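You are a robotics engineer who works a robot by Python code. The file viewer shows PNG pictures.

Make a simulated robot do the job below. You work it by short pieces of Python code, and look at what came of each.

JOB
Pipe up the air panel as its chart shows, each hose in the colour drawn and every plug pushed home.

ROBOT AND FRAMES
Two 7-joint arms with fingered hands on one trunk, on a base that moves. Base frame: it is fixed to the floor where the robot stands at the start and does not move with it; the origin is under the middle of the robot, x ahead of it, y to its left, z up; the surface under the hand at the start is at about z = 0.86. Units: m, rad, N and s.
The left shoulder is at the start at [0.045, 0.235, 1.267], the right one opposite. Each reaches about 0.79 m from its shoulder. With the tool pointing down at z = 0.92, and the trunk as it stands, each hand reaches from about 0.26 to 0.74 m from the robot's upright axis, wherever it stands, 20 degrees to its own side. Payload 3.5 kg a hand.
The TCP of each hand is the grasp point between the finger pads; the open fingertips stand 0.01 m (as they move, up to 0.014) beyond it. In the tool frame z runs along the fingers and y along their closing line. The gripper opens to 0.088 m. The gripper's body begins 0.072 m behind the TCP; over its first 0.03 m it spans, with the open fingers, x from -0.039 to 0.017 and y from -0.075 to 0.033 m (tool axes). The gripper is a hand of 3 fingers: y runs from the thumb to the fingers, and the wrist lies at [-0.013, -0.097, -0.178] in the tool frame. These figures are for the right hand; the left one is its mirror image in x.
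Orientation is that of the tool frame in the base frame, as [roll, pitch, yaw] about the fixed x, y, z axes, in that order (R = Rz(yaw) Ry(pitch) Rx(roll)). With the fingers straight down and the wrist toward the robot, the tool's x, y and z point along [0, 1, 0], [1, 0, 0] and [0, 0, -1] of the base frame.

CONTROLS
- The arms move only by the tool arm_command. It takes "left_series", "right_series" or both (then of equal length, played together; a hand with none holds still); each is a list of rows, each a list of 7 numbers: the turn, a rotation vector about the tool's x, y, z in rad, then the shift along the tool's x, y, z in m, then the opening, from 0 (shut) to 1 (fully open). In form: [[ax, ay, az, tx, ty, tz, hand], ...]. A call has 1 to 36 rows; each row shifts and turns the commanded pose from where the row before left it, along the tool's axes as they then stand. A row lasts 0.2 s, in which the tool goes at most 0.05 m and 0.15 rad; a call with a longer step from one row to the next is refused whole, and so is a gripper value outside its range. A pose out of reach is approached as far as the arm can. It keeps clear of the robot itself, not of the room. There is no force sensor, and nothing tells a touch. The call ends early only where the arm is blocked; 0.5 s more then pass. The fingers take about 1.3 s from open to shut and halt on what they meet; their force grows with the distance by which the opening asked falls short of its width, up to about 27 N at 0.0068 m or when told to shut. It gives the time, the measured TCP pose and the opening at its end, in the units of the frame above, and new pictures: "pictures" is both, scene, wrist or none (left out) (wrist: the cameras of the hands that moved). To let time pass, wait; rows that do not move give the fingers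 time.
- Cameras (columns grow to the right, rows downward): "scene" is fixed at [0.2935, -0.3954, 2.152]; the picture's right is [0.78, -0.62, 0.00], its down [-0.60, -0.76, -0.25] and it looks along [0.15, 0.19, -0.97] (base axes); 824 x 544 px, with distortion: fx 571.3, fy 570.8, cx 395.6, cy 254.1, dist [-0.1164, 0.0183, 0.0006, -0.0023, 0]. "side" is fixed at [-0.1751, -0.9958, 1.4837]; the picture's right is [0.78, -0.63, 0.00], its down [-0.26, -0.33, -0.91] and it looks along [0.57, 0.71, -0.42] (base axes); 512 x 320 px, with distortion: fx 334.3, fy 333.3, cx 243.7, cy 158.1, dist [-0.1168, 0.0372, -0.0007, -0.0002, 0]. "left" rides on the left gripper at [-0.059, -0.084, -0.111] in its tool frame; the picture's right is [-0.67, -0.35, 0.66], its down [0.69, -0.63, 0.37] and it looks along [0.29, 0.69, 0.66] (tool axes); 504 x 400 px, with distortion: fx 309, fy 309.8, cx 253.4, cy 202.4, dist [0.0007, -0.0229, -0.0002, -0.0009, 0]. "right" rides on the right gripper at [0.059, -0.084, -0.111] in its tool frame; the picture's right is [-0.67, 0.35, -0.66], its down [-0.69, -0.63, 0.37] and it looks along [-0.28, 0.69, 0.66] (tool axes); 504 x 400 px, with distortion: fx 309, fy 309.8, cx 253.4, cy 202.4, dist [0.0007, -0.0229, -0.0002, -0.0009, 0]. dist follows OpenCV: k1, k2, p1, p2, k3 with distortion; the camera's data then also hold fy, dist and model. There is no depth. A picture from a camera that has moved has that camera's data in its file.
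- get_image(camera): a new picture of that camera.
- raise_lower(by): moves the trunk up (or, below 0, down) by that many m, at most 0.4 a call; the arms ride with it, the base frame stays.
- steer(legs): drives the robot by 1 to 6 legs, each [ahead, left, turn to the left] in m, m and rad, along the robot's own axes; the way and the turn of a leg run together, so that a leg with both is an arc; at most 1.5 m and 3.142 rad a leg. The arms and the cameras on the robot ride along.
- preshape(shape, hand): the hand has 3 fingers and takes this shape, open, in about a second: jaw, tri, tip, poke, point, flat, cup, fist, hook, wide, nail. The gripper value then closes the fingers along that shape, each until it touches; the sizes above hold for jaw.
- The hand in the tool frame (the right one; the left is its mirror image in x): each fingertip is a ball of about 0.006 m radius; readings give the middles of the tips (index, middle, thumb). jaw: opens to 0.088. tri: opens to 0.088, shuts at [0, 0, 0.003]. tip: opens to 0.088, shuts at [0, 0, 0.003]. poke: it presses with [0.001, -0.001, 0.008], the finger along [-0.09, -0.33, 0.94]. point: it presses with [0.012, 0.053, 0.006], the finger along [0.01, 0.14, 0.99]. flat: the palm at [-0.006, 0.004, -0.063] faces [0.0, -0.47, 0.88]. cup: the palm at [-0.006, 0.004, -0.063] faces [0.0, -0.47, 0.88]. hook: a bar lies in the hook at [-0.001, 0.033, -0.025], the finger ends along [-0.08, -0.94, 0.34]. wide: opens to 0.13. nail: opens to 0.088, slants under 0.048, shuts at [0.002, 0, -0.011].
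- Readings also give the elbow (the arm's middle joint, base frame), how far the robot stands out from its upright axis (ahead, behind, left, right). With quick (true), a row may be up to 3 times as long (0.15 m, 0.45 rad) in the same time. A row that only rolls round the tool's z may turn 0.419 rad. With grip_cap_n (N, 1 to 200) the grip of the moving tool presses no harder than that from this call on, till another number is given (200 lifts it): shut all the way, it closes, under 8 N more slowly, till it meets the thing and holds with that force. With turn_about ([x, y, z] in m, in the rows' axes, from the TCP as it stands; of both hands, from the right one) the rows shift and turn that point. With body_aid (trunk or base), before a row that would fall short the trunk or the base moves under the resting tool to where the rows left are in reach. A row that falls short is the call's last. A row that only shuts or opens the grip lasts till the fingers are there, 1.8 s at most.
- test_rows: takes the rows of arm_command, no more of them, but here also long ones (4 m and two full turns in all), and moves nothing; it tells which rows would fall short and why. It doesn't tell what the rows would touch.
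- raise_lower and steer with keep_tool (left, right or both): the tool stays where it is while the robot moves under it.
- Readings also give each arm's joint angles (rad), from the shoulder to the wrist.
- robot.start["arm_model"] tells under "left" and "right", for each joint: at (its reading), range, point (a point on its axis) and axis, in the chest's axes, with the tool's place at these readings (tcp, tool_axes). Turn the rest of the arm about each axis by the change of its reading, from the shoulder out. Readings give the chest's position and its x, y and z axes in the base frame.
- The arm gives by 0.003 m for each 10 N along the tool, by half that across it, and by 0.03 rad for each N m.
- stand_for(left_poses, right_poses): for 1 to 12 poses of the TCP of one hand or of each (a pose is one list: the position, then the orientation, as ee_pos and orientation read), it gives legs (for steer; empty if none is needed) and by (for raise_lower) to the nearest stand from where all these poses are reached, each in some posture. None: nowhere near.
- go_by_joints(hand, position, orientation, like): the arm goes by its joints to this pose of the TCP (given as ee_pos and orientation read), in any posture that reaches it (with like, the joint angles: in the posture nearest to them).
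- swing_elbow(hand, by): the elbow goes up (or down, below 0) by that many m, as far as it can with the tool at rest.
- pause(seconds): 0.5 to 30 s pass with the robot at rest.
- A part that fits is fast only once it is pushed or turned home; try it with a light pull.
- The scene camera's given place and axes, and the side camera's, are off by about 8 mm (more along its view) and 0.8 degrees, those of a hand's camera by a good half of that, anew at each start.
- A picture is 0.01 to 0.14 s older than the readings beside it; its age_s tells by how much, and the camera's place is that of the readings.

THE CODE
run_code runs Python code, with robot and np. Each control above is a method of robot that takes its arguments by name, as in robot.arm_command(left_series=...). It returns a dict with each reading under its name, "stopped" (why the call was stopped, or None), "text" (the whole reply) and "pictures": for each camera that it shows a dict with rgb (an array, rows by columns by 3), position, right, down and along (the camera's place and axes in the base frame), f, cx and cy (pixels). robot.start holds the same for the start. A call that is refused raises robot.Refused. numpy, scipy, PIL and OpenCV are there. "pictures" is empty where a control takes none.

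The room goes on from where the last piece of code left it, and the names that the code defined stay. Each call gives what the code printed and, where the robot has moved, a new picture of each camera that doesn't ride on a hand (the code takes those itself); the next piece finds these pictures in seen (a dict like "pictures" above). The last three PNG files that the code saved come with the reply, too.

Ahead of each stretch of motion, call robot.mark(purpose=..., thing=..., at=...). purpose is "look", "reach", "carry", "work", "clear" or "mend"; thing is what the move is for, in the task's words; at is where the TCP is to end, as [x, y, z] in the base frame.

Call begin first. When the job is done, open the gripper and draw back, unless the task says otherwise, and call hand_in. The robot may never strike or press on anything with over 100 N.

Request:
begin()

```text
The code runs in /workdir/runs/start0.
time: 0.0
left_ee_pos: [0.5211, 0.1055, 1.2215]
left_orientation: [-3.14, -0.001, 1.572]
left_opening: 0.0877
left_shape: jaw
left_fingertips: [[-0.0045, 0.0492, 0.0015], [0.0091, 0.0505, 0.0029], [0.0002, -0.0493, 0.0001]]
left_joint angles: [1.548, 0.871, -0.929, 1.772, 1.81, -2.026, 1.817]
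left_elbow: [0.3137, 0.3688, 1.3064]
right_ee_pos: [0.4561, -0.3266, 1.2292]
right_orientation: [-3.14, -0.002, 1.571]
right_opening: 0.0874
right_shape: jaw
right_fingertips: [[0.0052, 0.0492, 0.0018], [-0.0091, 0.0501, 0.0025], [0.0, -0.0499, 0.0004]]
right_joint angles: [1.236, 1.621, -0.75, 2.025, -2.147, 1.606, -2.838]
right_elbow: [0.1431, -0.5131, 1.3336]
trunk travel left (down, up): [-0.325, 0.13]
robot x, y, heading: [0.0033, 0.0025, 0.003]
stands out: [0.585, 0.23, 0.435, 0.584]
chest position: [-0.0134, -0.0001, 1.2497]
chest axes: [[0.9988, 0.0, -0.0486], [0.0, 1.0, 0.0008], [0.0486, -0.0008, 0.9988]]
at 0 s; pictures: scene, side
```

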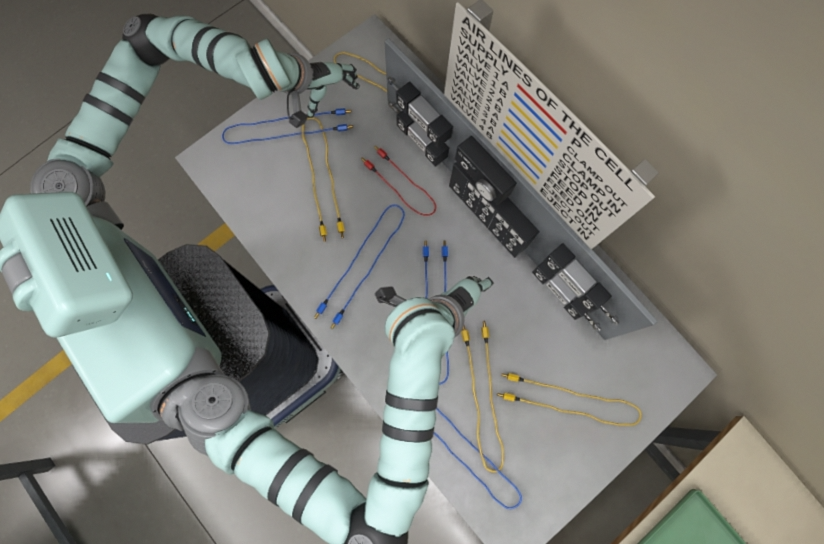

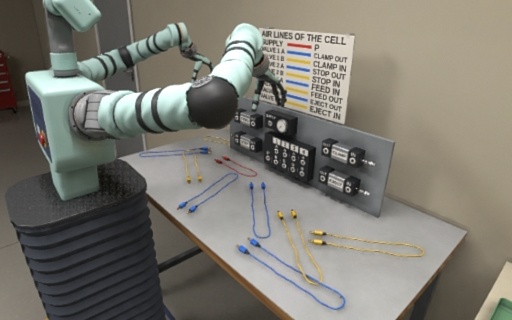

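```python
import numpy as np, cv2, json
from PIL import Image
print(robot.start.keys())
print(robot.start['text'])
P=robot.start['pictures']
for k,v in P.items():
    print(k,{a:b for a,b in v.items() if a!='rgb'})
def save(rgb,name,s=1,box=None):
    im=Image.fromarray(np.asarray(rgb).astype(np.uint8))
    if box: im=im.crop(box)
    if s!=1: im=im.resize((int(im.width*s),int(im.height*s)),Image.LANCZOS)
    im.save(name)
L=robot.get_image(camera='left'); R=robot.get_image(camera='right')
print(L.keys()); print({a:b for a,b in L['pictures']['left'].items() if a!='rgb'})
save(L['pictures']['left']['rgb'],'l.png',2); save(R['pictures']['right']['rgb'],'r.png',2)
save(P['side']['rgb'],'side.png',5,(190,10,410,230))
print(robot.start['arm_model'])
```

```text
dict_keys(['stopped', 'text', 'time', 'left_ee_pos', 'left_orientation', 'left_opening', 'left_shape', 'left_fingertips', 'left_joint angles', 'left_elbow', 'right_ee_pos', 'right_orientation', 'right_opening', 'right_shape', 'right_fingertips', 'right_joint angles', 'right_elbow', 'trunk travel left (down, up)', 'robot x, y, heading', 'stands out', 'chest position', 'chest axes', 'pictures', 'arm_model'])
time: 0.0
left_ee_pos: [0.5211, 0.1055, 1.2215]
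left_orientation: [-3.14, -0.001, 1.572]
left_opening: 0.0877
left_shape: jaw
left_fingertips: [[-0.0045, 0.0492, 0.0015], [0.0091, 0.0505, 0.0029], [0.0002, -0.0493, 0.0001]]
left_joint angles: [1.548, 0.871, -0.929, 1.772, 1.81, -2.026, 1.817]
left_elbow: [0.3137, 0.3688, 1.3064]
right_ee_pos: [0.4561, -0.3266, 1.2292]
right_orientation: [-3.14, -0.002, 1.571]
right_opening: 0.0874
right_shape: jaw
right_fingertips: [[0.0052, 0.0492, 0.0018], [-0.0091, 0.0501, 0.0025], [0.0, -0.0499, 0.0004]]
right_joint angles: [1.236, 1.621, -0.75, 2.025, -2.147, 1.606, -2.838]
right_elbow: [0.1431, -0.5131, 1.3336]
trunk travel left (down, up): [-0.325, 0.13]
robot x, y, heading: [0.0033, 0.0025, 0.003]
stands out: [0.585, 0.23, 0.435, 0.584]
chest position: [-0.0134, -0.0001, 1.2497]
chest axes: [[0.9988, 0.0, -0.0486], [0.0, 1.0, 0.0008], [0.0486, -0.0008, 0.9988]]
scene {'position': array([ 0.2935, -0.3954,  2.152 ]), 'right': array([ 0.7842, -0.6206,  0.    ]), 'down': array([-0.6016, -0.7602, -0.2454]), 'along': array([ 0.1523,  0.1924, -0.9694]), 'f': 571.3, 'cx': 395.6, 'cy': 254.1, 'fy': 570.8, 'dist': array([-0.1164,  0.0183,  0.0006, -0.0023,  0.    ]), 'model': 'radial', 'age_s': 0.047}
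right {'position': array([ 0.3717, -0.2672,  1.3384]), 'right': array([ 0.3494, -0.6711,  0.6538]), 'down': array([-0.6304, -0.6846, -0.3659]), 'along': array([ 0.6932, -0.2844, -0.6623]), 'f': 309.0, 'cx': 253.4, 'cy': 202.4, 'fy': 309.8, 'dist': array([ 0.0007, -0.0229, -0.0002, -0.0009,  0.    ]), 'model': 'radial', 'age_s': 0.019}
left {'position': array([0.4363, 0.0443, 1.3328]), 'right': array([-0.3493, -0.6702, -0.6549]), 'down': array([-0.6306,  0.6851, -0.3648]), 'along': array([ 0.6931,  0.2856, -0.6618]), 'f': 309.0, 'cx': 253.4, 'cy': 202.4, 'fy': 309.8, 'dist': array([ 0.0007, -0.0229, -0.0002, -0.0009,  0.    ]), 'model': 'radial', 'age_s': 0.027}
side {'position': array([-0.1751, -0.9958,  1.4837]), 'right': array([ 0.7791, -0.6269,  0.    ]), 'down': array([-0.2622, -0.3259, -0.9083]), 'along': array([ 0.5694,  0.7077, -0.4183]), 'f': 334.3, 'cx': 243.7, 'cy': 158.1, 'fy': 333.3, 'dist': array([-0.1168,  0.0372, -0.0007, -0.0002,  0.    ]), 'model': 'radial', 'age_s': 0.043}
dict_keys(['stopped', 'text', 'taken', 'pictures'])
{'position': array([0.4363, 0.0443, 1.3328]), 'right': array([-0.3493, -0.6702, -0.6549]), 'down': array([-0.6306,  0.6851, -0.3648]), 'along': array([ 0.6931,  0.2856, -0.6618]), 'f': 309.0, 'cx': 253.4, 'cy': 202.4, 'fy': 309.8, 'dist': array([ 0.0007, -0.0229, -0.0002, -0.0009,  0.    ]), 'model': 'radial', 'age_s': 0.027}
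{'left': {'at': [1.54776, 0.8704, -0.92939, 1.77238, 1.81008, -2.0265, 1.81741], 'range': [[-1.15192, 2.96706], [-0.40143, 2.56563], [-2.56563, 2.56563], [0.03491, 2.51327], [-2.86234, 2.86234], [-2.86234, 2.86234], [-3.00197, 3.00197]], 'point': [[0.0369, 0.174, 0.0009], [0.0567, 0.2357, 0.0195], [0.1327, 0.2828, 0.0324], [0.3229, 0.3692, 0.073], [0.3738, 0.2964, 0.1092], [0.4259, 0.1203, 0.1731], [0.4611, 0.1203, 0.1309]], 'axis': [[0.0007, -0.9556, -0.2947], [0.0207, -0.2947, 0.9554], [-0.8411, -0.5217, -0.1427], [0.3068, -0.243, -0.9202], [-0.268, 0.9057, -0.3285], [-0.9653, 0.2105, -0.1545], [-0.6409, 0.0007, 0.7677]], 'slides': [False, False, False, False, False, False, False], 'tcp': [0.5315, 0.1075, 0.0003], 'tool_axes': [[-0.0007, 1.0, -0.0014], [0.9988, 0.0007, 0.0498], [0.0498, -0.0014, -0.9988]]}, 'right': {'at': [1.23499, 1.62141, -0.75067, 2.02371, -2.14623, 1.605, -2.83878], 'range': [[-1.15192, 2.96706], [-0.40143, 2.56563], [-2.56563, 2.56563], [0.03491, 2.51327], [-2.86234, 2.86234], [-2.86234, 2.86234], [-3.00197, 3.00197]], 'point': [[0.0369, -0.172, 0.0012], [0.0556, -0.2354, 0.0141], [0.0766, -0.3212, 0.0331], [0.1506, -0.5127, 0.089], [0.2293, -0.4708, 0.1243], [0.3606, -0.3374, 0.177], [0.3958, -0.3374, 0.1348]], 'axis': [[-0.0008, -0.9551, 0.2963], [-0.3273, -0.2797, -0.9026], [0.2325, -0.9497, 0.21], [-0.4465, 0.0877, 0.8905], [0.6752, 0.686, 0.271], [0.1216, 0.8266, -0.5496], [0.6405, 0.0003, -0.768]], 'slides': [False, False, False, False, False, False, False], 'tcp': [0.4661, -0.3247, 0.0042], 'tool_axes': [[-0.0006, 1.0, -0.0001], [0.9988, 0.0006, 0.0493], [0.0493, -0.0001, -0.9988]]}}
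at 0 s; pictures: l.png, r.png, side.png
```

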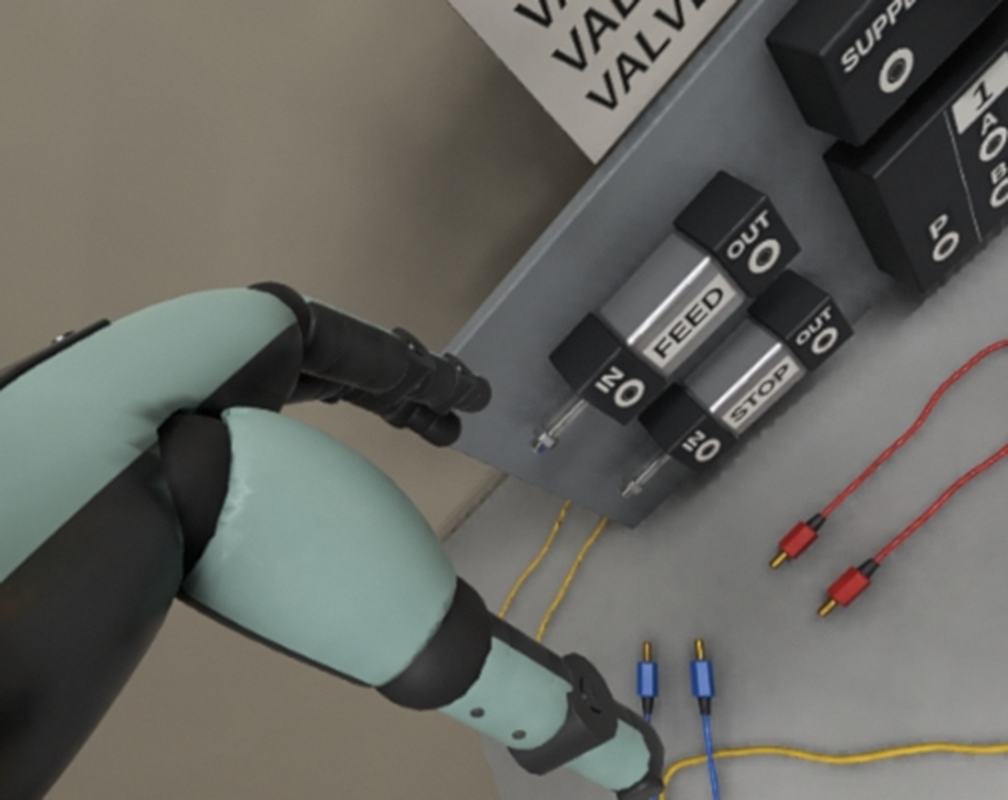

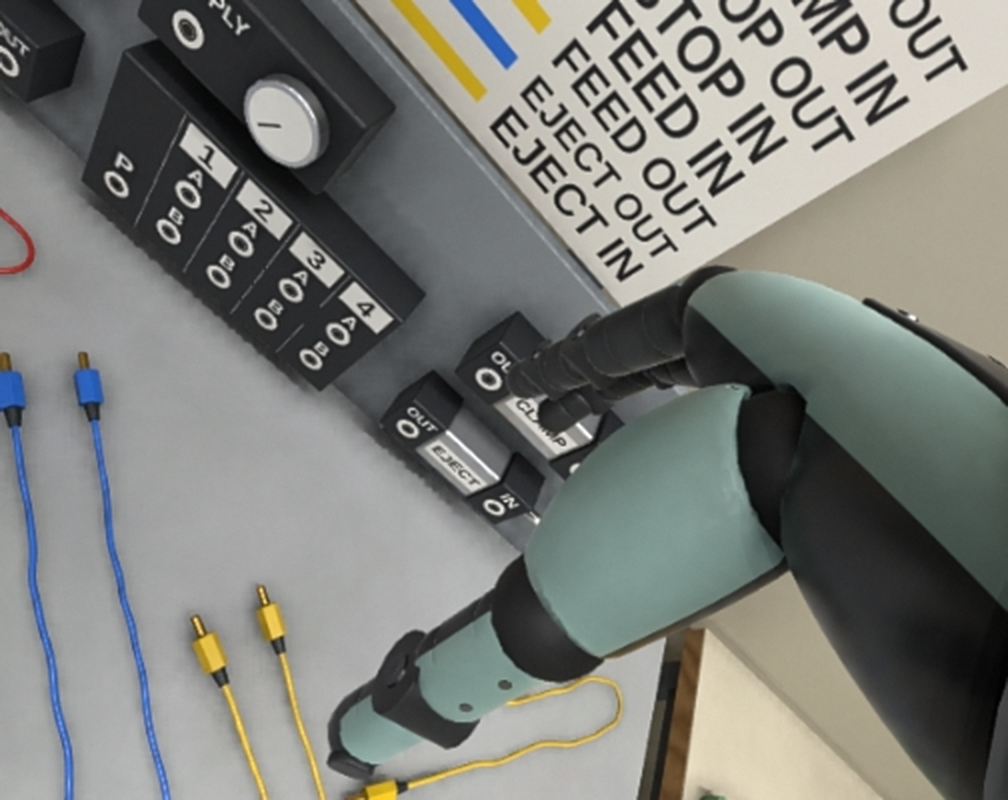

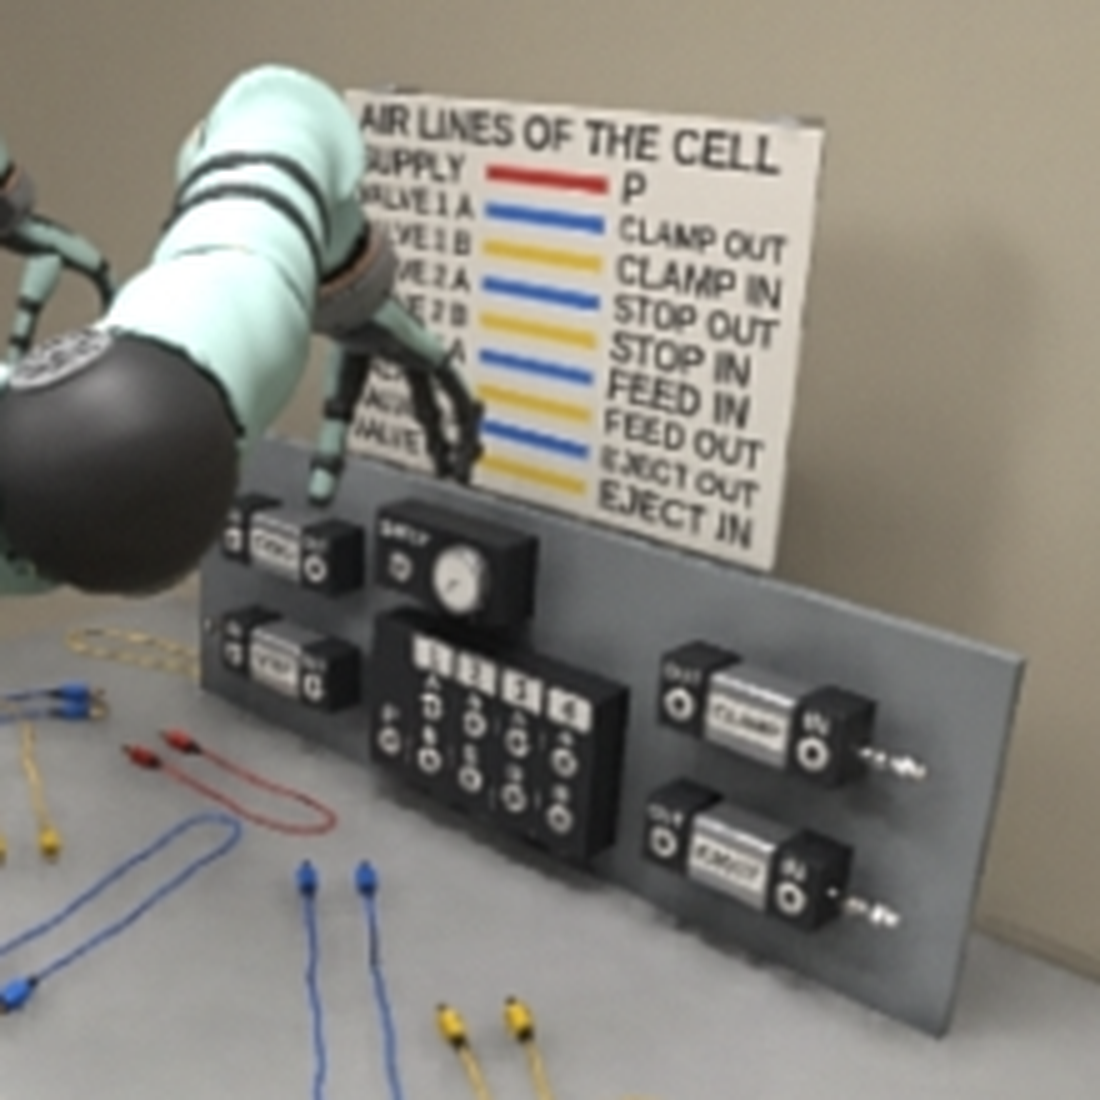

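```python
S=P['scene']['rgb']
save(S,'a.png',4,(420,0,680,270))
save(S,'b.png',4,(200,20,480,290))
save(S,'c.png',3,(300,190,730,544))
```

```text
at 0 s; pictures: a.png, b.png, c.png
```

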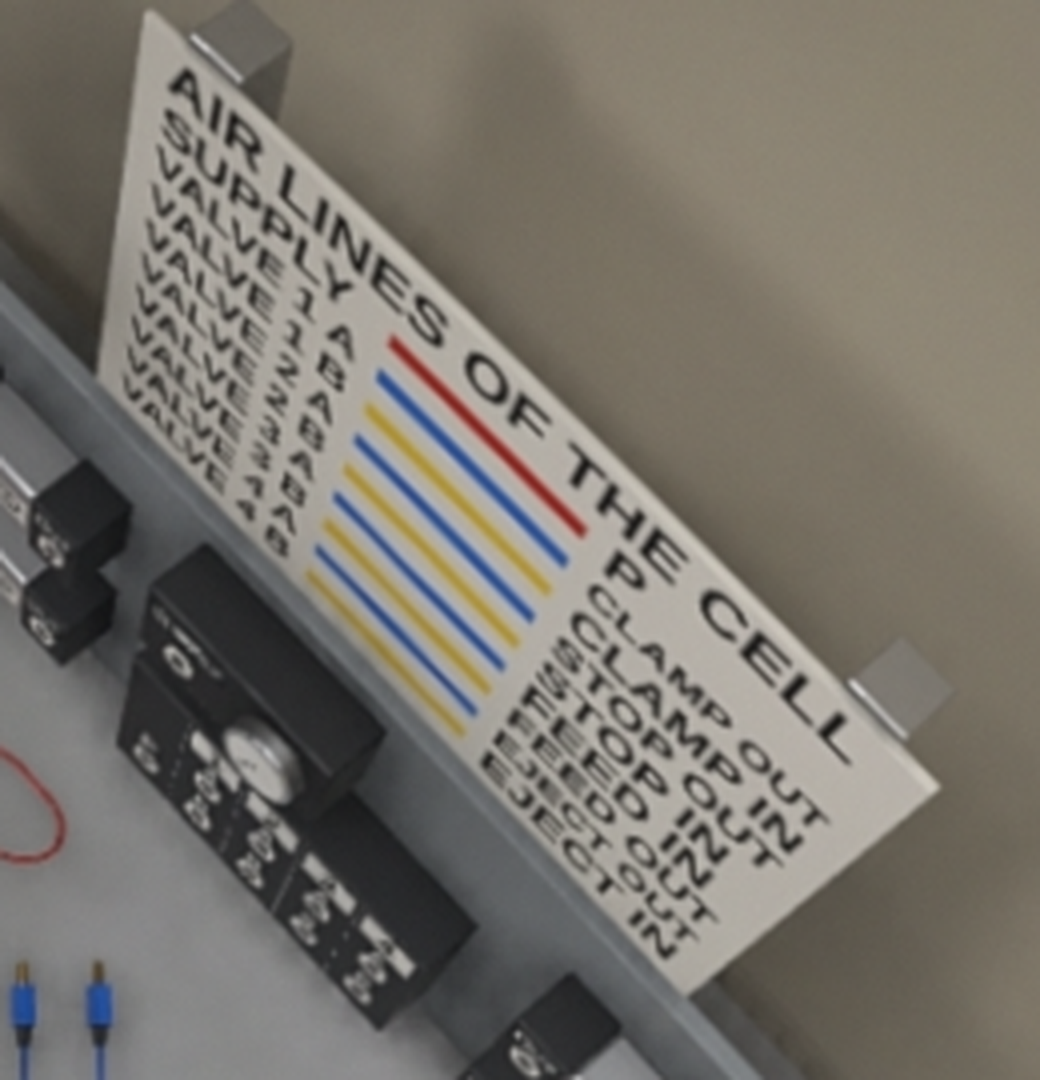

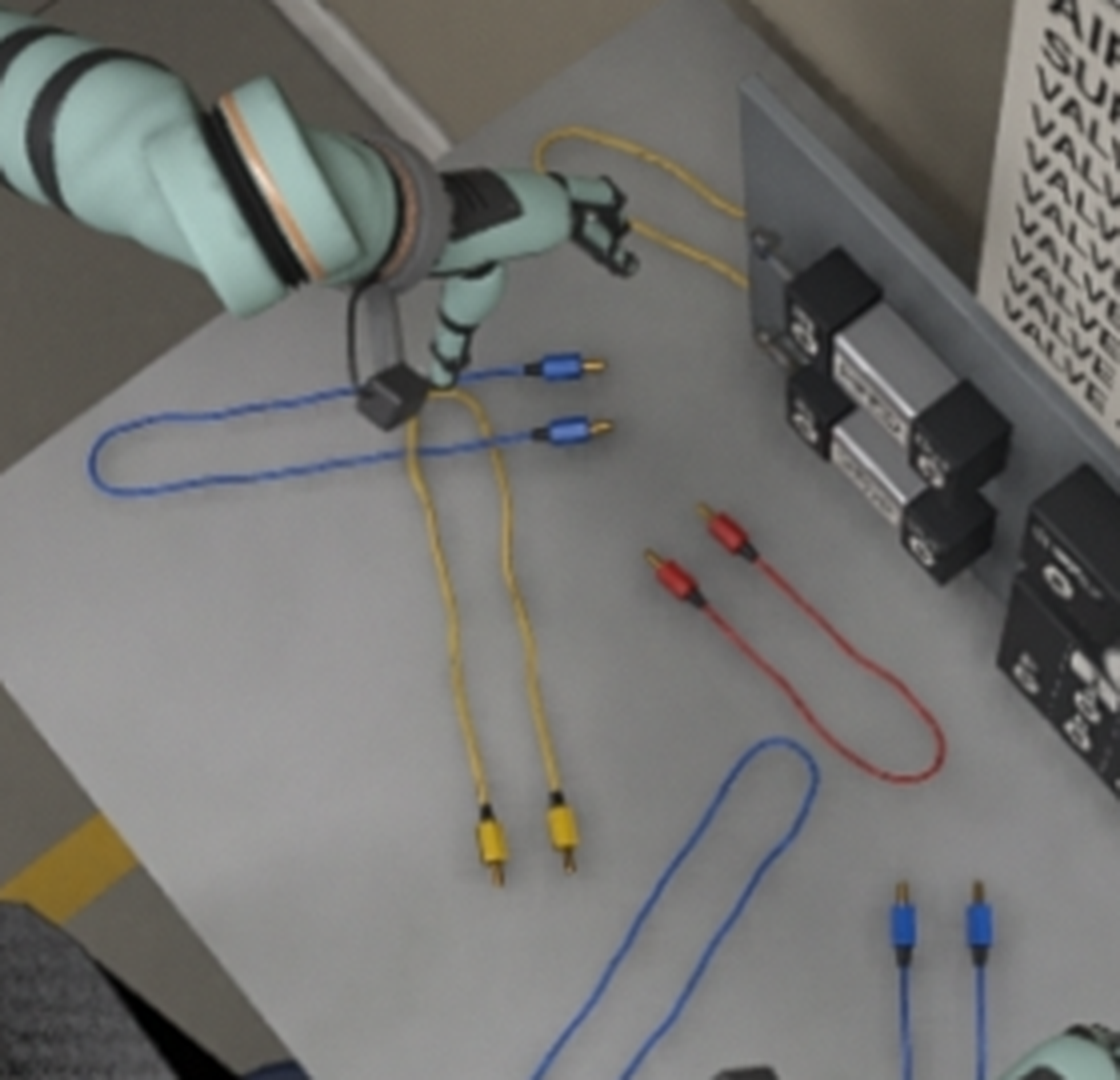

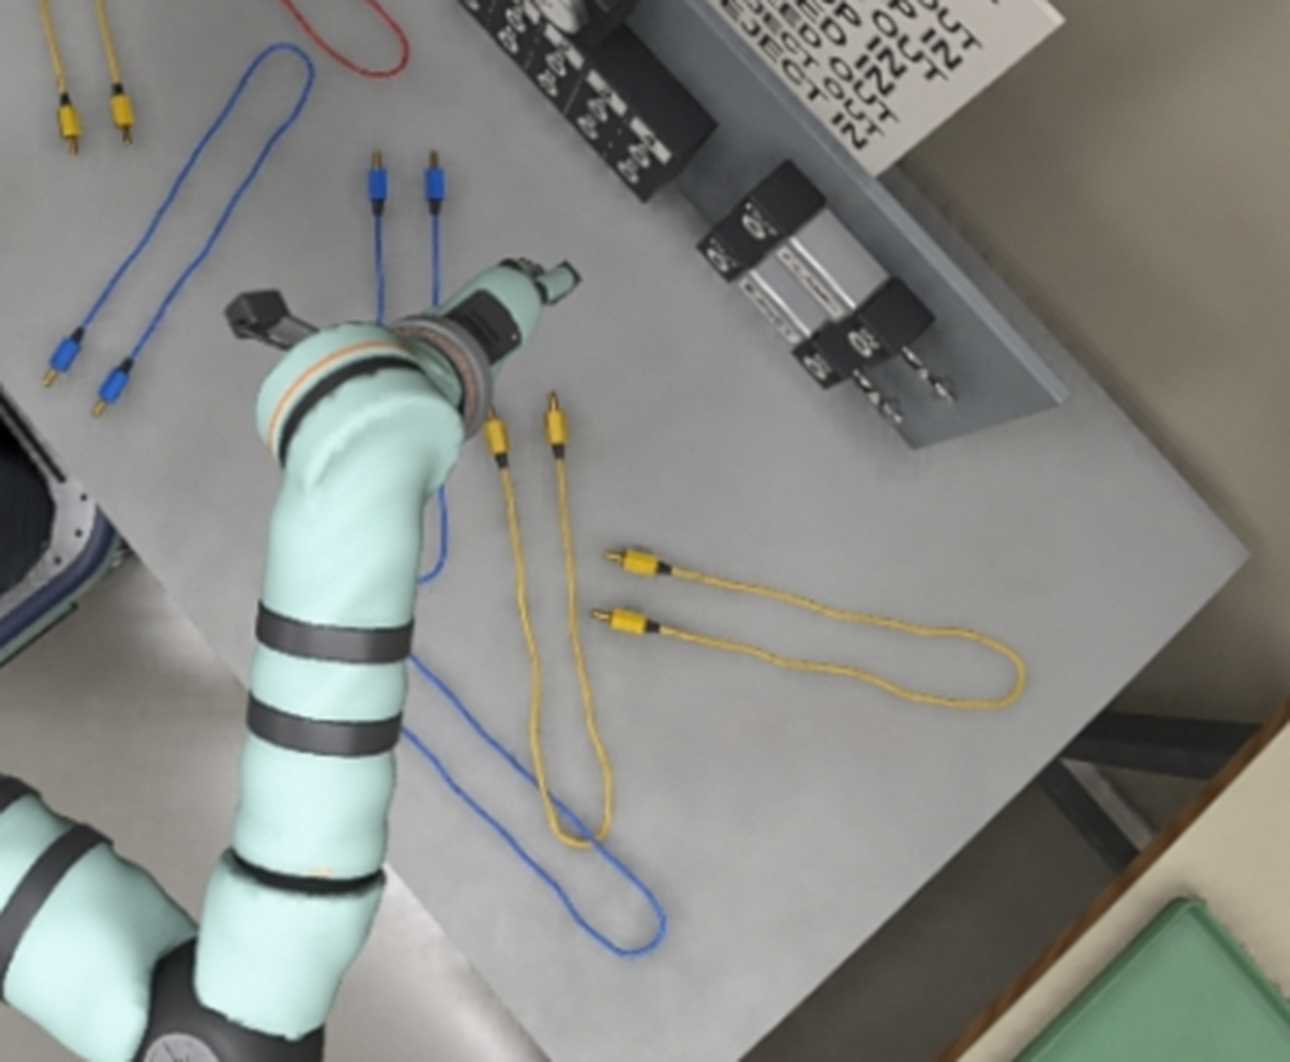

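```python
from scipy.spatial.transform import Rotation as Rot
from scipy.optimize import least_squares
def camR(c):
    M=np.array([c['right'],c['down'],c['along']],float).T
    U,_,Vt=np.linalg.svd(M); return U@Vt
def Kof(c): return np.array([[c['f'],0,c['cx']],[0,c['fy'],c['cy']],[0,0,1.]])
def proj(c,X):
    X=np.atleast_2d(np.asarray(X,float)); Xc=(X-c['position'])@camR(c)
    x=Xc[:,0]/Xc[:,2]; y=Xc[:,1]/Xc[:,2]; k1,k2,p1,p2,k3=c['dist']; r2=x*x+y*y
    d=1+k1*r2+k2*r2*r2+k3*r2**3
    xd=x*d+2*p1*x*y+p2*(r2+2*x*x); yd=y*d+p1*(r2+2*y*y)+2*p2*x*y
    return np.c_[c['f']*xd+c['cx'],c['fy']*yd+c['cy']]
def ray(c,uv):
    p=cv2.undistortPointsIter(np.array(uv,float).reshape(-1,1,2),Kof(c),np.array(c['dist'],float),None,None,(3,50,1e-10)).reshape(-1,2)
    d=np.c_[p,np.ones(len(p))]@camR(c).T
    return d/np.linalg.norm(d,axis=1,keepdims=True)
def onz(c,uv,z):
    d=ray(c,uv); t=(z-c['position'][2])/d[:,2]; return c['position']+d*t[:,None]
def tri(obs):
    A=np.zeros((3,3)); b=np.zeros(3)
    for c,uv in obs:
        d=ray(c,uv)[0]; M=np.eye(3)-np.outer(d,d); A+=M; b+=M@c['position']
    X=np.linalg.solve(A,b); return X,[np.round(proj(c,X)[0]-uv,1) for c,uv in obs]
np.set_printoptions(precision=4,suppress=True,linewidth=160)
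def un(p,s,o=(0,0)): return np.array([(p[0]+.5)/s-.5+o[0],(p[1]+.5)/s-.5+o[1]])
cl=L['pictures']['left']; cr=R['pictures']['right']; cs=P['scene']; cd=P['side']
oL={'SUP':(895,71),'P':(945,246),'FO':(764,256),'FI':(629,393),'SO':(823,340),'SI':(707,451),'1A':(992,147)}
oR={'SUP':(187,30),'P':(116,184),'1A':(188,194),'1B':(169,232),'2A':(241,243),'2B':(218,275),'3A':(291,289),'3B':(266,318),'4A':(338,334),'4B':(311,358),'CO':(489,379),'EO':(407,429),'EI':(494,507)}
oD={'SUP':(400,567),'P':(389,742),'1A':(432,706),'1B':(429,759),'2A':(474,723),'2B':(470,778),'3A':(518,742),'3B':(514,797),'4A':(564,762),'4B':(559,818),'CO':(679,705),'CI':(812,753),'EO':(662,842),'EI':(790,897),'FO':(315,569),'SO':(313,686),'FI':(234,537),'SI':(234,654)}
oS={'SUP':un((177,661),4,(420,0)),'P':un((146,760),4,(420,0)),'4B':un((359,991),4,(420,0)),'FO':un((931,467),4,(200,20)),'SO':un((920,551),4,(200,20)),'FI':un((803,340),4,(200,20)),'SI':un((803,428),4,(200,20)),'CO':un((755,226),3,(300,190)),'CI':un((862,346),3,(300,190)),'EO':un((718,262),3,(300,190)),'EI':un((817,369),3,(300,190))}
for k in oD:
    ob=[(cd,un(oD[k],5,(190,10)))]
    if k in oL: ob.append((cl,un(oL[k],2)))
    if k in oR: ob.append((cr,un(oR[k],2)))
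    if k in oS: ob.append((cs,oS[k]))
    print(k,*tri(ob))
print('red',tri([(cl,un((798,540),2)),(cs,un((727,532),4,(200,20))),(cd,un((180,741),5,(190,10)))]))
print('red',tri([(cl,un((850,586),2)),(cs,un((676,579),4,(200,20))),(cd,un((143,757),5,(190,10)))]))
print('blue',tri([(cr,un((89,386),2)),(cs,un((979,923),4,(200,20))),(cd,un((366,879),5,(190,10)))]))
print('yel',tri([(cr,un((271,622),2)),(cs,un((556,427),3,(300,190))),(cd,un((518,1018),5,(190,10)))]))
save(cl['rgb'],'a.png',6,(300,240,450,380)); save(cr['rgb'],'b.png',6,(0,165,170,360))
```

```text
SUP [ 0.6797 -0.1083  1.0705] [array([ 2.5, -0.6]), array([-0.8,  0.7]), array([5.4, 5.2]), array([-7.4, -1.2])]
P [ 0.6802 -0.1036  0.9192] [array([ 2.7, -0.5]), array([-1.1, -0.3]), array([4.6, 4.5]), array([-7.5, -1.5])]
1A [ 0.6756 -0.1438  0.9682] [array([ 0.7, -1. ]), array([-0.6,  2.5]), array([-0.7,  2.3])]
1B [ 0.6796 -0.1396  0.9168] [array([ 0.7, -0.3]), array([-2.4,  0.5])]
2A [ 0.6808 -0.1849  0.9638] [array([ 0.7, -0.4]), array([-2.1,  0.6])]
2B [ 0.6817 -0.1836  0.9161] [array([ 0.8, -0.4]), array([-2.3,  0.6])]
3A [ 0.6819 -0.2302  0.9639] [array([ 0.7, -0.5]), array([-2.1,  0.7])]
3B [ 0.6821 -0.23    0.9175] [array([ 0.7, -0.4]), array([-2. ,  0.6])]
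4A [ 0.6817 -0.2762  0.9644] [array([ 0.7, -0.5]), array([-1.9,  0.7])]
4B [ 0.6887 -0.2825  0.9167] [array([ 3.2, -0. ]), array([3.1, 2. ]), array([-7.3, -2.3])]
CO [ 0.6924 -0.376   1.0391] [array([ 3.5, -0.1]), array([1.9, 0.7]), array([-6.9, -1.8])]
CI [ 0.692  -0.4835  1.0446] [array([ 4.1, -0.7]), array([-6.6, -1. ])]
EO [ 0.6906 -0.3763  0.934 ] [array([3.4, 0.1]), array([2.7, 1. ]), array([-7.1, -2.2])]
EI [ 0.6947 -0.4814  0.9344] [array([3.7, 0.2]), array([2.4, 0.1]), array([-7.1, -2. ])]
FO [ 0.6798 -0.0115  1.0404] [array([3.1, 0.1]), array([-0.3, -1.4]), array([-6.5, -0.1])]
SO [ 0.6785 -0.0119  0.9358] [array([2.9, 0.2]), array([ 0.4, -2. ]), array([-6.3, -0.7])]
FI [0.6744 0.0924 1.0418] [array([2.6, 0.4]), array([ 1.7, -3.1]), array([-6.7, -1.4])]
SI [0.6754 0.0938 0.9325] [array([2.7, 0.3]), array([ 1.1, -2.6]), array([-6.6, -1. ])]
red (array([0.6146, 0.0939, 0.8645]), [array([ 0. , -3.6]), array([-7. , -0.3]), array([2.8, 0.4])])
red (array([0.5704, 0.088 , 0.8643]), [array([-0.6, -4.1]), array([-7.2,  0.1]), array([2.8, 0.3])])
blue (array([ 0.5803, -0.1898,  0.863 ]), [array([4.8, 2.2]), array([-7.1, -1.6]), array([ 3. , -0.1])])
yel (array([ 0.5306, -0.3946,  0.8638]), [array([ 4.6, -0.4]), array([-7.5, -1.5]), array([3.4, 0.4])])
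at 0 s; pictures: a.png, b.png
```

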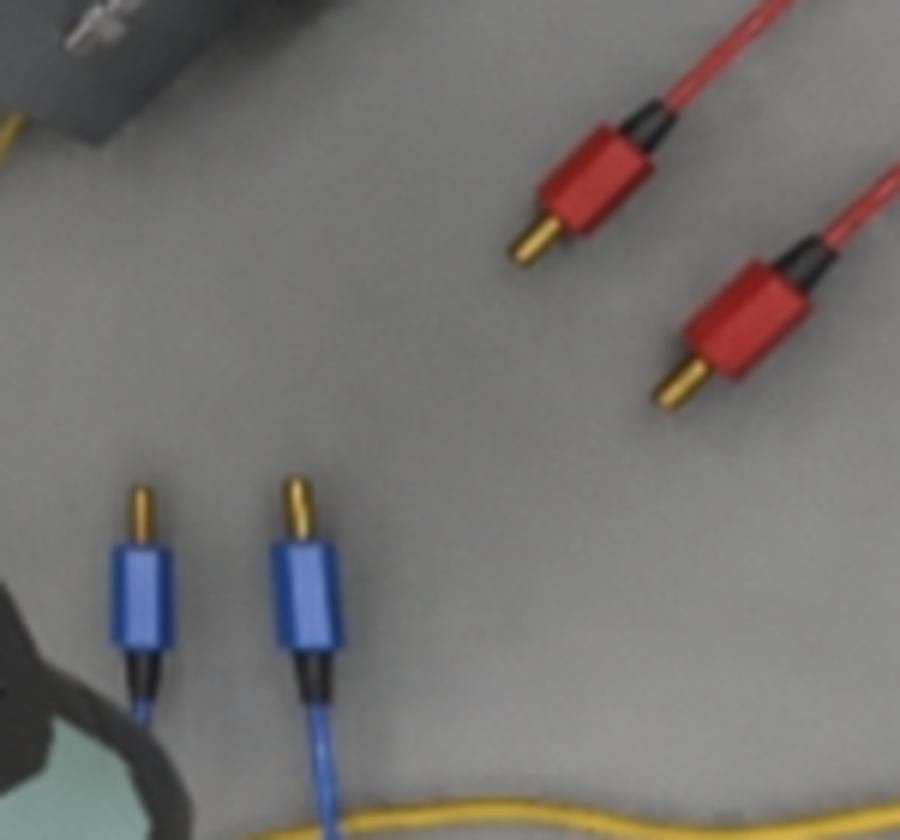

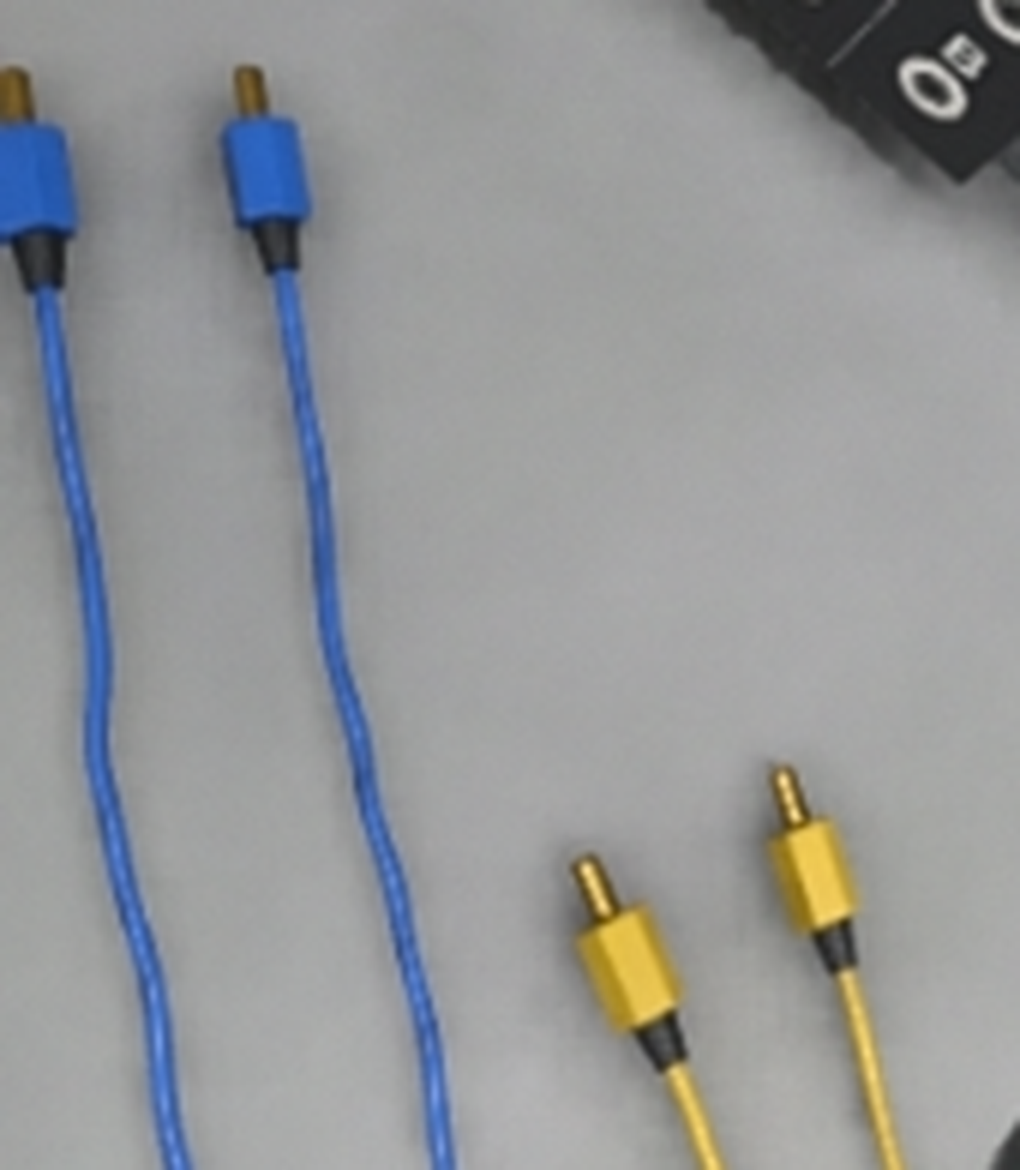

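```python
def adj(c,p):
    c2=dict(c); R0=camR(c); R1=R0@Rot.from_rotvec(p[3:6]).as_matrix()
    c2['position']=c['position']+R0@p[:3]; c2['right'],c2['down'],c2['along']=R1.T; return c2
obs=[]
for k in oD:
    obs.append(('d',k,un(oD[k],5,(190,10))))
    if k in oL: obs.append(('l',k,un(oL[k],2)))
    if k in oR: obs.append(('r',k,un(oR[k],2)))
    if k in oS: obs.append(('s',k,oS[k]))
obs+=[('l','r1',un((596,180),6,(300,240))),('s','r1',un((727,532),4,(200,20))),('d','r1',un((180,741),5,(190,10))),
('l','r2',un((748,319),6,(300,240))),('s','r2',un((676,579),4,(200,20))),('d','r2',un((143,757),5,(190,10))),
('r','b1',un((266,170),6,(0,165))),('s','b1',un((979,923),4,(200,20))),('d','b1',un((366,879),5,(190,10))),
('r','y1',un((814,874),6,(0,165))),('s','y1',un((556,427),3,(300,190))),('d','y1',un((518,1018),5,(190,10))),
('r','y2',un((629,968),6,(0,165))),('s','y2',un((497,437),3,(300,190))),('d','y2',un((451,1025),5,(190,10))),
('l','b3',un((143,598),6,(300,240))),('s','b3',un((561,367),4,(200,20))),('d','b3',un((75,695),5,(190,10))),
('l','b4',un((307,597),6,(300,240))),('s','b4',un((570,431),4,(200,20))),('d','b4',un((75,711),5,(190,10)))]
C0={'s':cs,'d':cd,'l':cl,'r':cr}; names=sorted({o[1] for o in obs}); cn=list(C0)
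X0=np.array([tri([(C0[c],uv) for c,k,uv in obs if k==n])[0] for n in names])
def f(x):
    cc={c:adj(C0[c],x[6*i:6*i+6]) for i,c in enumerate(cn)}; X=x[24:-1].reshape(-1,3); r=[]
    for c,k,uv in obs: r+=list((proj(cc[c],X[names.index(k)])[0]-uv)/0.4)
    for i,c in enumerate(cn):
        s=1 if c in 'sd' else .55
        r+=list(x[6*i:6*i+3]/(0.006*s))+list(x[6*i+3:6*i+6]/(0.009*s))
    for n in ['r1','r2','b1','y1','y2','b3','b4']: r.append((X[names.index(n),2]-x[-1])/0.0003)
    return np.array(r)
sol=least_squares(f,np.r_[np.zeros(24),X0.ravel(),0.865],loss='soft_l1')
x=sol.x; print(x[:24].reshape(4,6),x[-1]); X=x[24:-1].reshape(-1,3)
for n,p in zip(names,X): print(n,p)
print(np.abs(sol.fun).max(),sol.fun.std())
ADJ={c:x[6*i:6*i+6] for i,c in enumerate(cn)}
SK0=dict(zip(names,X))
def ortho(c,z=0.865,xr=(0.2,1.0),yr=(-0.85,0.55),res=0.001):
    xs=np.arange(xr[1],xr[0],-res); ys=np.arange(yr[1],yr[0],-res)
    G=np.stack(np.meshgrid(xs,ys,indexing='ij'),-1).reshape(-1,2)
    uv=proj(c,np.c_[G,np.full(len(G),z)]).reshape(len(xs),len(ys),2).astype(np.float32)
    im=cv2.remap(np.ascontiguousarray(c['rgb']),uv[...,0],uv[...,1],cv2.INTER_CUBIC)
    return im
def grid(im,xr,yr,res,step=0.1):
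    im=im.copy()
    for xx in np.arange(np.ceil(xr[0]/step)*step,xr[1],step):
        r=int(round((xr[1]-xx)/res)); cv2.line(im,(0,r),(im.shape[1],r),(255,255,255),1); cv2.putText(im,'%.2f'%xx,(2,r-2),0,.45,(255,0,255),1)
    for yy in np.arange(np.ceil(yr[0]/step)*step,yr[1],step):
        r=int(round((yr[1]-yy)/res)); cv2.line(im,(r,0),(r,im.shape[0]),(255,255,255),1); cv2.putText(im,'%.2f'%yy,(r+2,12),0,.45,(255,0,255),1)
    return im
def top(c,name,z=0.865,xr=(0.2,1.0),yr=(-0.85,0.55),res=0.001,step=0.1):
    im=ortho(c,z,xr,yr,res); g=grid(im,xr,yr,res,step); save(cv2.addWeighted(im,.6,g,.4,0),name)
top(adj(cs,ADJ['s']),'a.png',x[-1]); top(adj(cd,ADJ['d']),'b.png',x[-1])
```

```text
[[-0.004  -0.0003 -0.      0.0022 -0.0149 -0.0017]
 [ 0.0007 -0.0006  0.0006  0.0041  0.0024 -0.0038]
 [ 0.0007  0.0007  0.0019  0.0017 -0.0003  0.0041]
 [ 0.0023  0.0003 -0.0008 -0.001  -0.0005 -0.0078]] 0.872634472295143
1A [ 0.6756 -0.1443  0.97  ]
1B [ 0.6744 -0.1459  0.9263]
2A [ 0.6766 -0.1895  0.9717]
2B [ 0.6775 -0.1888  0.925 ]
3A [ 0.6787 -0.234   0.9713]
3B [ 0.6785 -0.2342  0.9257]
4A [ 0.6791 -0.2793  0.9714]
4B [ 0.6796 -0.2792  0.926 ]
CI [ 0.6849 -0.4763  1.0484]
CO [ 0.6829 -0.3719  1.0473]
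EI [ 0.6856 -0.4758  0.9431]
EO [ 0.6813 -0.3719  0.9431]
FI [0.6654 0.0947 1.0502]
FO [ 0.6706 -0.0082  1.0484]
P [ 0.6738 -0.1003  0.9253]
SI [0.6667 0.0962 0.9431]
SO [ 0.6703 -0.0074  0.945 ]
SUP [ 0.6735 -0.105   1.0747]
b1 [ 0.5722 -0.188   0.8726]
b3 [0.5958 0.2514 0.8726]
b4 [0.573  0.2131 0.8726]
r1 [0.6079 0.0971 0.8727]
r2 [0.5644 0.0918 0.8727]
y1 [ 0.5239 -0.3903  0.8726]
y2 [ 0.4842 -0.3682  0.8726]
2.454262538329317 0.4728611622564673
at 0 s; pictures: a.png, b.png
```

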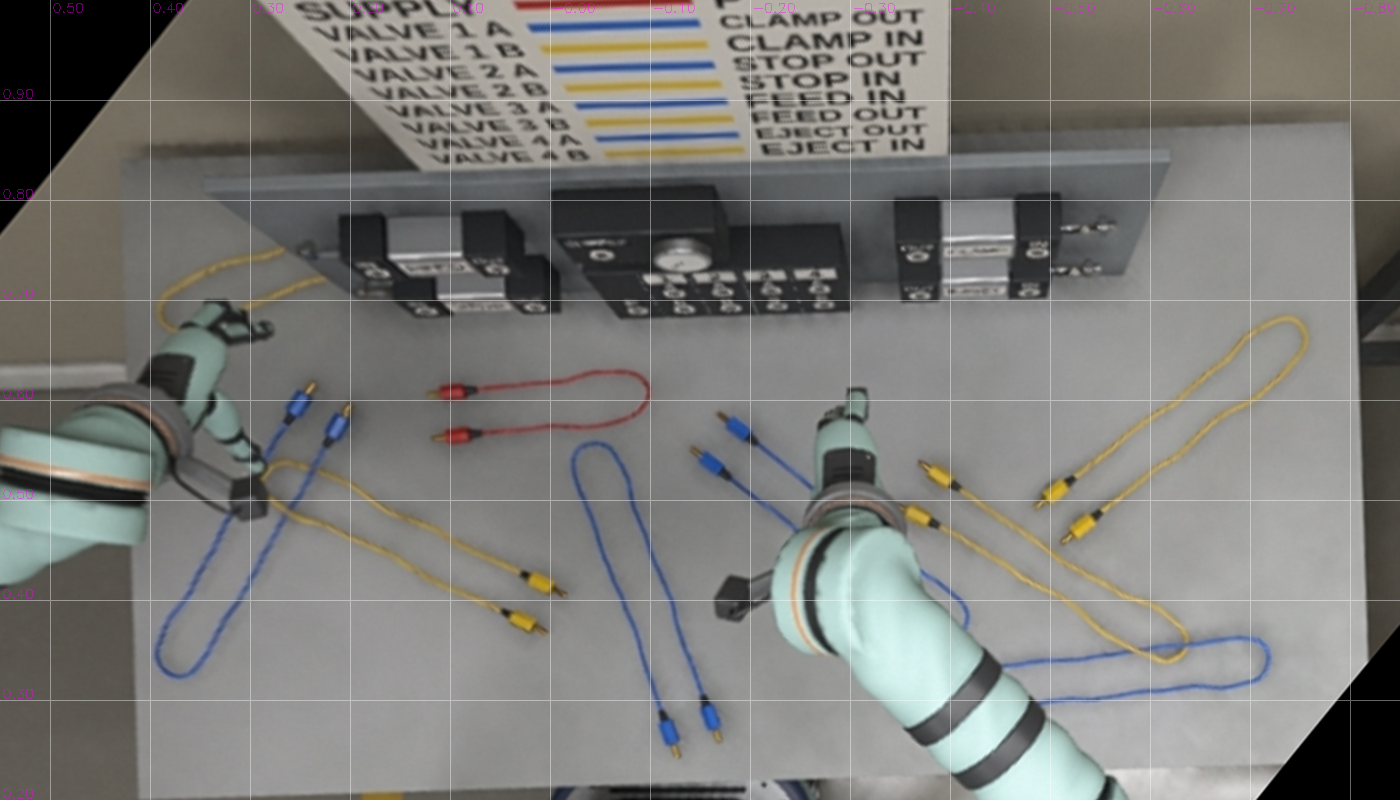

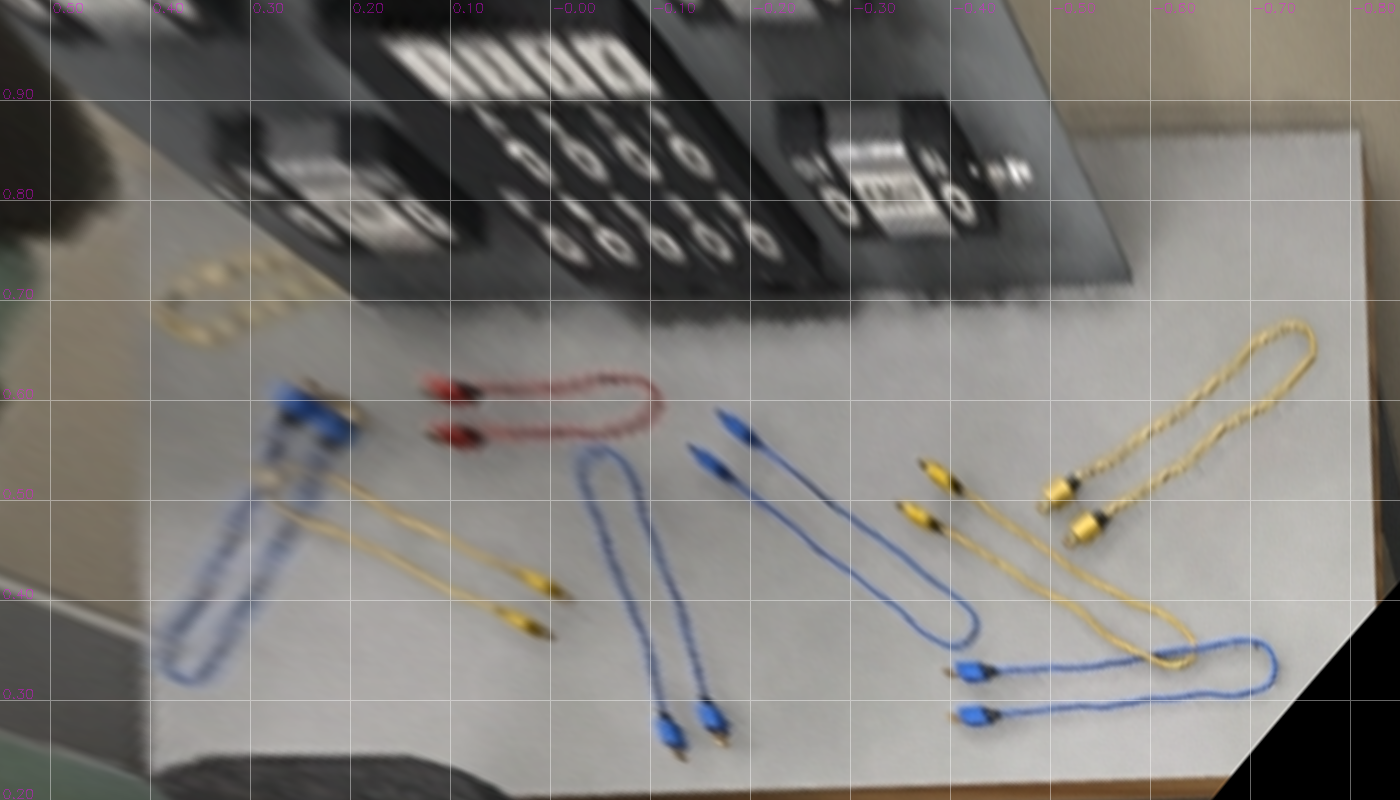

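```python
AM=robot.start['arm_model']
ST={k:v for k,v in robot.start.items() if k not in('pictures','arm_model')}
def Tof(p,R):
    T=np.eye(4); T[:3,:3]=R; T[:3,3]=p; return T
def pose(h,st=None):
    st=st or ST
    return Tof(st[h+'_ee_pos'],Rot.from_euler('xyz',st[h+'_orientation']).as_matrix())
def chest(st=None):
    st=st or ST; M=np.array(st['chest axes']).T; U,_,Vt=np.linalg.svd(M); return Tof(st['chest position'],U@Vt)
def rod(a,t):
    K=np.array([[0,-a[2],a[1]],[a[2],0,-a[0]],[-a[1],a[0],0]]); return np.eye(3)+np.sin(t)*K+(1-np.cos(t))*K@K
MD={}
for h in('left','right'):
    m=AM[h]; ax=np.array(m['axis']); ax/=np.linalg.norm(ax,axis=1,keepdims=True)
    U,_,Vt=np.linalg.svd(np.array(m['tool_axes']).T)
    MD[h]=dict(at=np.array(m['at']),ax=ax,pt=np.array(m['point']),T0=Tof(m['tcp'],U@Vt),rg=np.array(m['range']))
def fk(h,q,Tc):
    m=MD[h]; T=Tc.copy(); pts=[];axs=[]
    for i in range(7):
        pts.append(T[:3,:3]@m['pt'][i]+T[:3,3]); axs.append(T[:3,:3]@m['ax'][i])
        Ri=rod(m['ax'][i],q[i]-m['at'][i]); T=T@Tof(m['pt'][i]-Ri@m['pt'][i],Ri)
    return T@m['T0'],np.array(pts),np.array(axs)
for h in MD:
    T,pts,axs=fk(h,ST[h+'_joint angles'],chest()); print(T[:3,3],ST[h+'_ee_pos']); print(pts, np.linalg.norm(pts[3]-pts[1]),np.linalg.norm(pts[5]-pts[3]))
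    print((np.linalg.inv(T)@np.c_[pts,np.ones(7)].T).T[4:])
def G(h,p,psi,tilt=30,roll=0):
    psi,t=np.radians([psi,tilt]); a=np.array([np.cos(psi),np.sin(psi),0]); Z=np.array([0,0,1.])
    z=-np.cos(t)*Z+np.sin(t)*a; x=(np.cos(t)*a+np.sin(t)*Z)*(1 if h=='left' else -1)
    return Tof(p,rod(a,np.radians(roll))@np.c_[x,np.cross(z,x),z])
def p6(T): return list(T[:3,3])+list(Rot.from_matrix(T[:3,:3]).as_euler('xyz'))
PL={'r1':(.608,.097,92),'bL':(.596,.251,-32),'yL':(.418,.01,-117),'bM':(.264,-.119,-162),'bM2':(.572,-.188,52),'yR1':(.524,-.39,56),'yR2':(.507,-.506,130),'bR':(.328,-.42,92)}
for k,(x_,y_,ps) in PL.items():
    for h in MD:
        r=robot.stand_for(**{h+'_poses':[p6(G(h,[x_,y_,.875],ps,25))]}); print(k,h,r['text'])
for k in ['SI','SO','P','2B','4B','EO','EI','CI']:
    for h in MD:
        r=robot.stand_for(**{h+'_poses':[p6(G(h,SK0[k]-[.014,0,0],2,25))]}); print(k,h,r['text'])
```

```text
[0.5176 0.1076 1.2246] [0.5211, 0.1055, 1.2215]
[[0.0235 0.1739 1.2489]
 [0.0442 0.2356 1.2666]
 [0.1207 0.2827 1.2759]
 [0.3126 0.3692 1.3073]
 [0.3652 0.2964 1.341 ]
 [0.4205 0.1203 1.4023]
 [0.4536 0.1204 1.3584]] 0.30256724856759565 0.2873677432637715
[[ 0.1888 -0.152  -0.1169  1.    ]
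 [ 0.0126 -0.0969 -0.1779  1.    ]
 [ 0.0127 -0.0638 -0.134   1.    ]]
[ 0.4522 -0.3243  1.2314] [0.4561, -0.3266, 1.2292]
[[ 0.0235 -0.1721  1.249 ]
 [ 0.0428 -0.2355  1.2609]
 [ 0.0648 -0.3213  1.2788]
 [ 0.1415 -0.5128  1.3309]
 [ 0.2217 -0.4708  1.3625]
 [ 0.355  -0.3371  1.409 ]
 [ 0.3882 -0.3371  1.3652]] 0.3025397511778389 0.2873570774442554
[[-0.1462 -0.2305 -0.1316  1.    ]
 [-0.0127 -0.0969 -0.1778  1.    ]
 [-0.0127 -0.0638 -0.1339  1.    ]]
r1 left legs: []
by: -0.2
r1 right legs: [[0.075, 0.15, 0.0], [0.0, 0.0, 0.524]]
by: -0.1
bL left legs: []
by: -0.3
bL right legs: [[0.075, 0.075, 0.0]]
by: -0.2
yL left legs: []
by: -0.2
yL right legs: []
by: -0.1
bM left legs: [[0.0, -0.075, 0.0]]
by: -0.1
bM right legs: []
by: 0.0
bM2 left legs: [[0.075, -0.075, 0.0]]
by: -0.1
bM2 right legs: []
by: -0.3
yR1 left legs: [[0.15, -0.225, 0.0]]
by: -0.1
yR1 right legs: [[0.075, 0.0, 0.0]]
by: -0.2
yR2 left legs: [[0.15, -0.525, 0.0]]
by: -0.1
yR2 right legs: [[0.075, -0.075, 0.0]]
by: -0.2
bR left legs: [[0.0, -0.3, 0.0]]
by: -0.1
bR right legs: []
by: -0.1
SI left legs: [[0.075, 0.0, 0.0]]
by: -0.1
SI right legs: [[0.075, 0.0, 0.0]]
by: -0.2
SO left legs: [[0.075, 0.0, 0.0]]
by: -0.1
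SO right legs: [[0.075, 0.0, 0.0]]
by: -0.1
P left legs: [[0.075, 0.0, 0.0]]
by: -0.2
P right legs: [[0.075, 0.0, 0.0]]
by: -0.1
2B left legs: [[0.075, -0.075, 0.0], [0.0, 0.0, -0.262]]
by: -0.1
2B right legs: [[0.075, 0.0, 0.0]]
by: -0.1
4B left legs: [[0.15, -0.225, 0.0]]
by: -0.1
4B right legs: [[0.075, -0.075, 0.0]]
by: -0.1
EO left legs: [[0.15, -0.225, 0.0]]
by: -0.1
EO right legs: [[0.075, -0.075, 0.0]]
by: -0.2
EI left legs: [[0.15, -0.375, 0.0]]
by: -0.1
EI right legs: [[0.075, -0.15, 0.0]]
by: -0.2
CI left legs: [[0.15, -0.375, 0.0]]
by: -0.1
CI right legs: [[0.15, -0.225, 0.0]]
by: -0.1
at 0 s; pictures: scene, side
```

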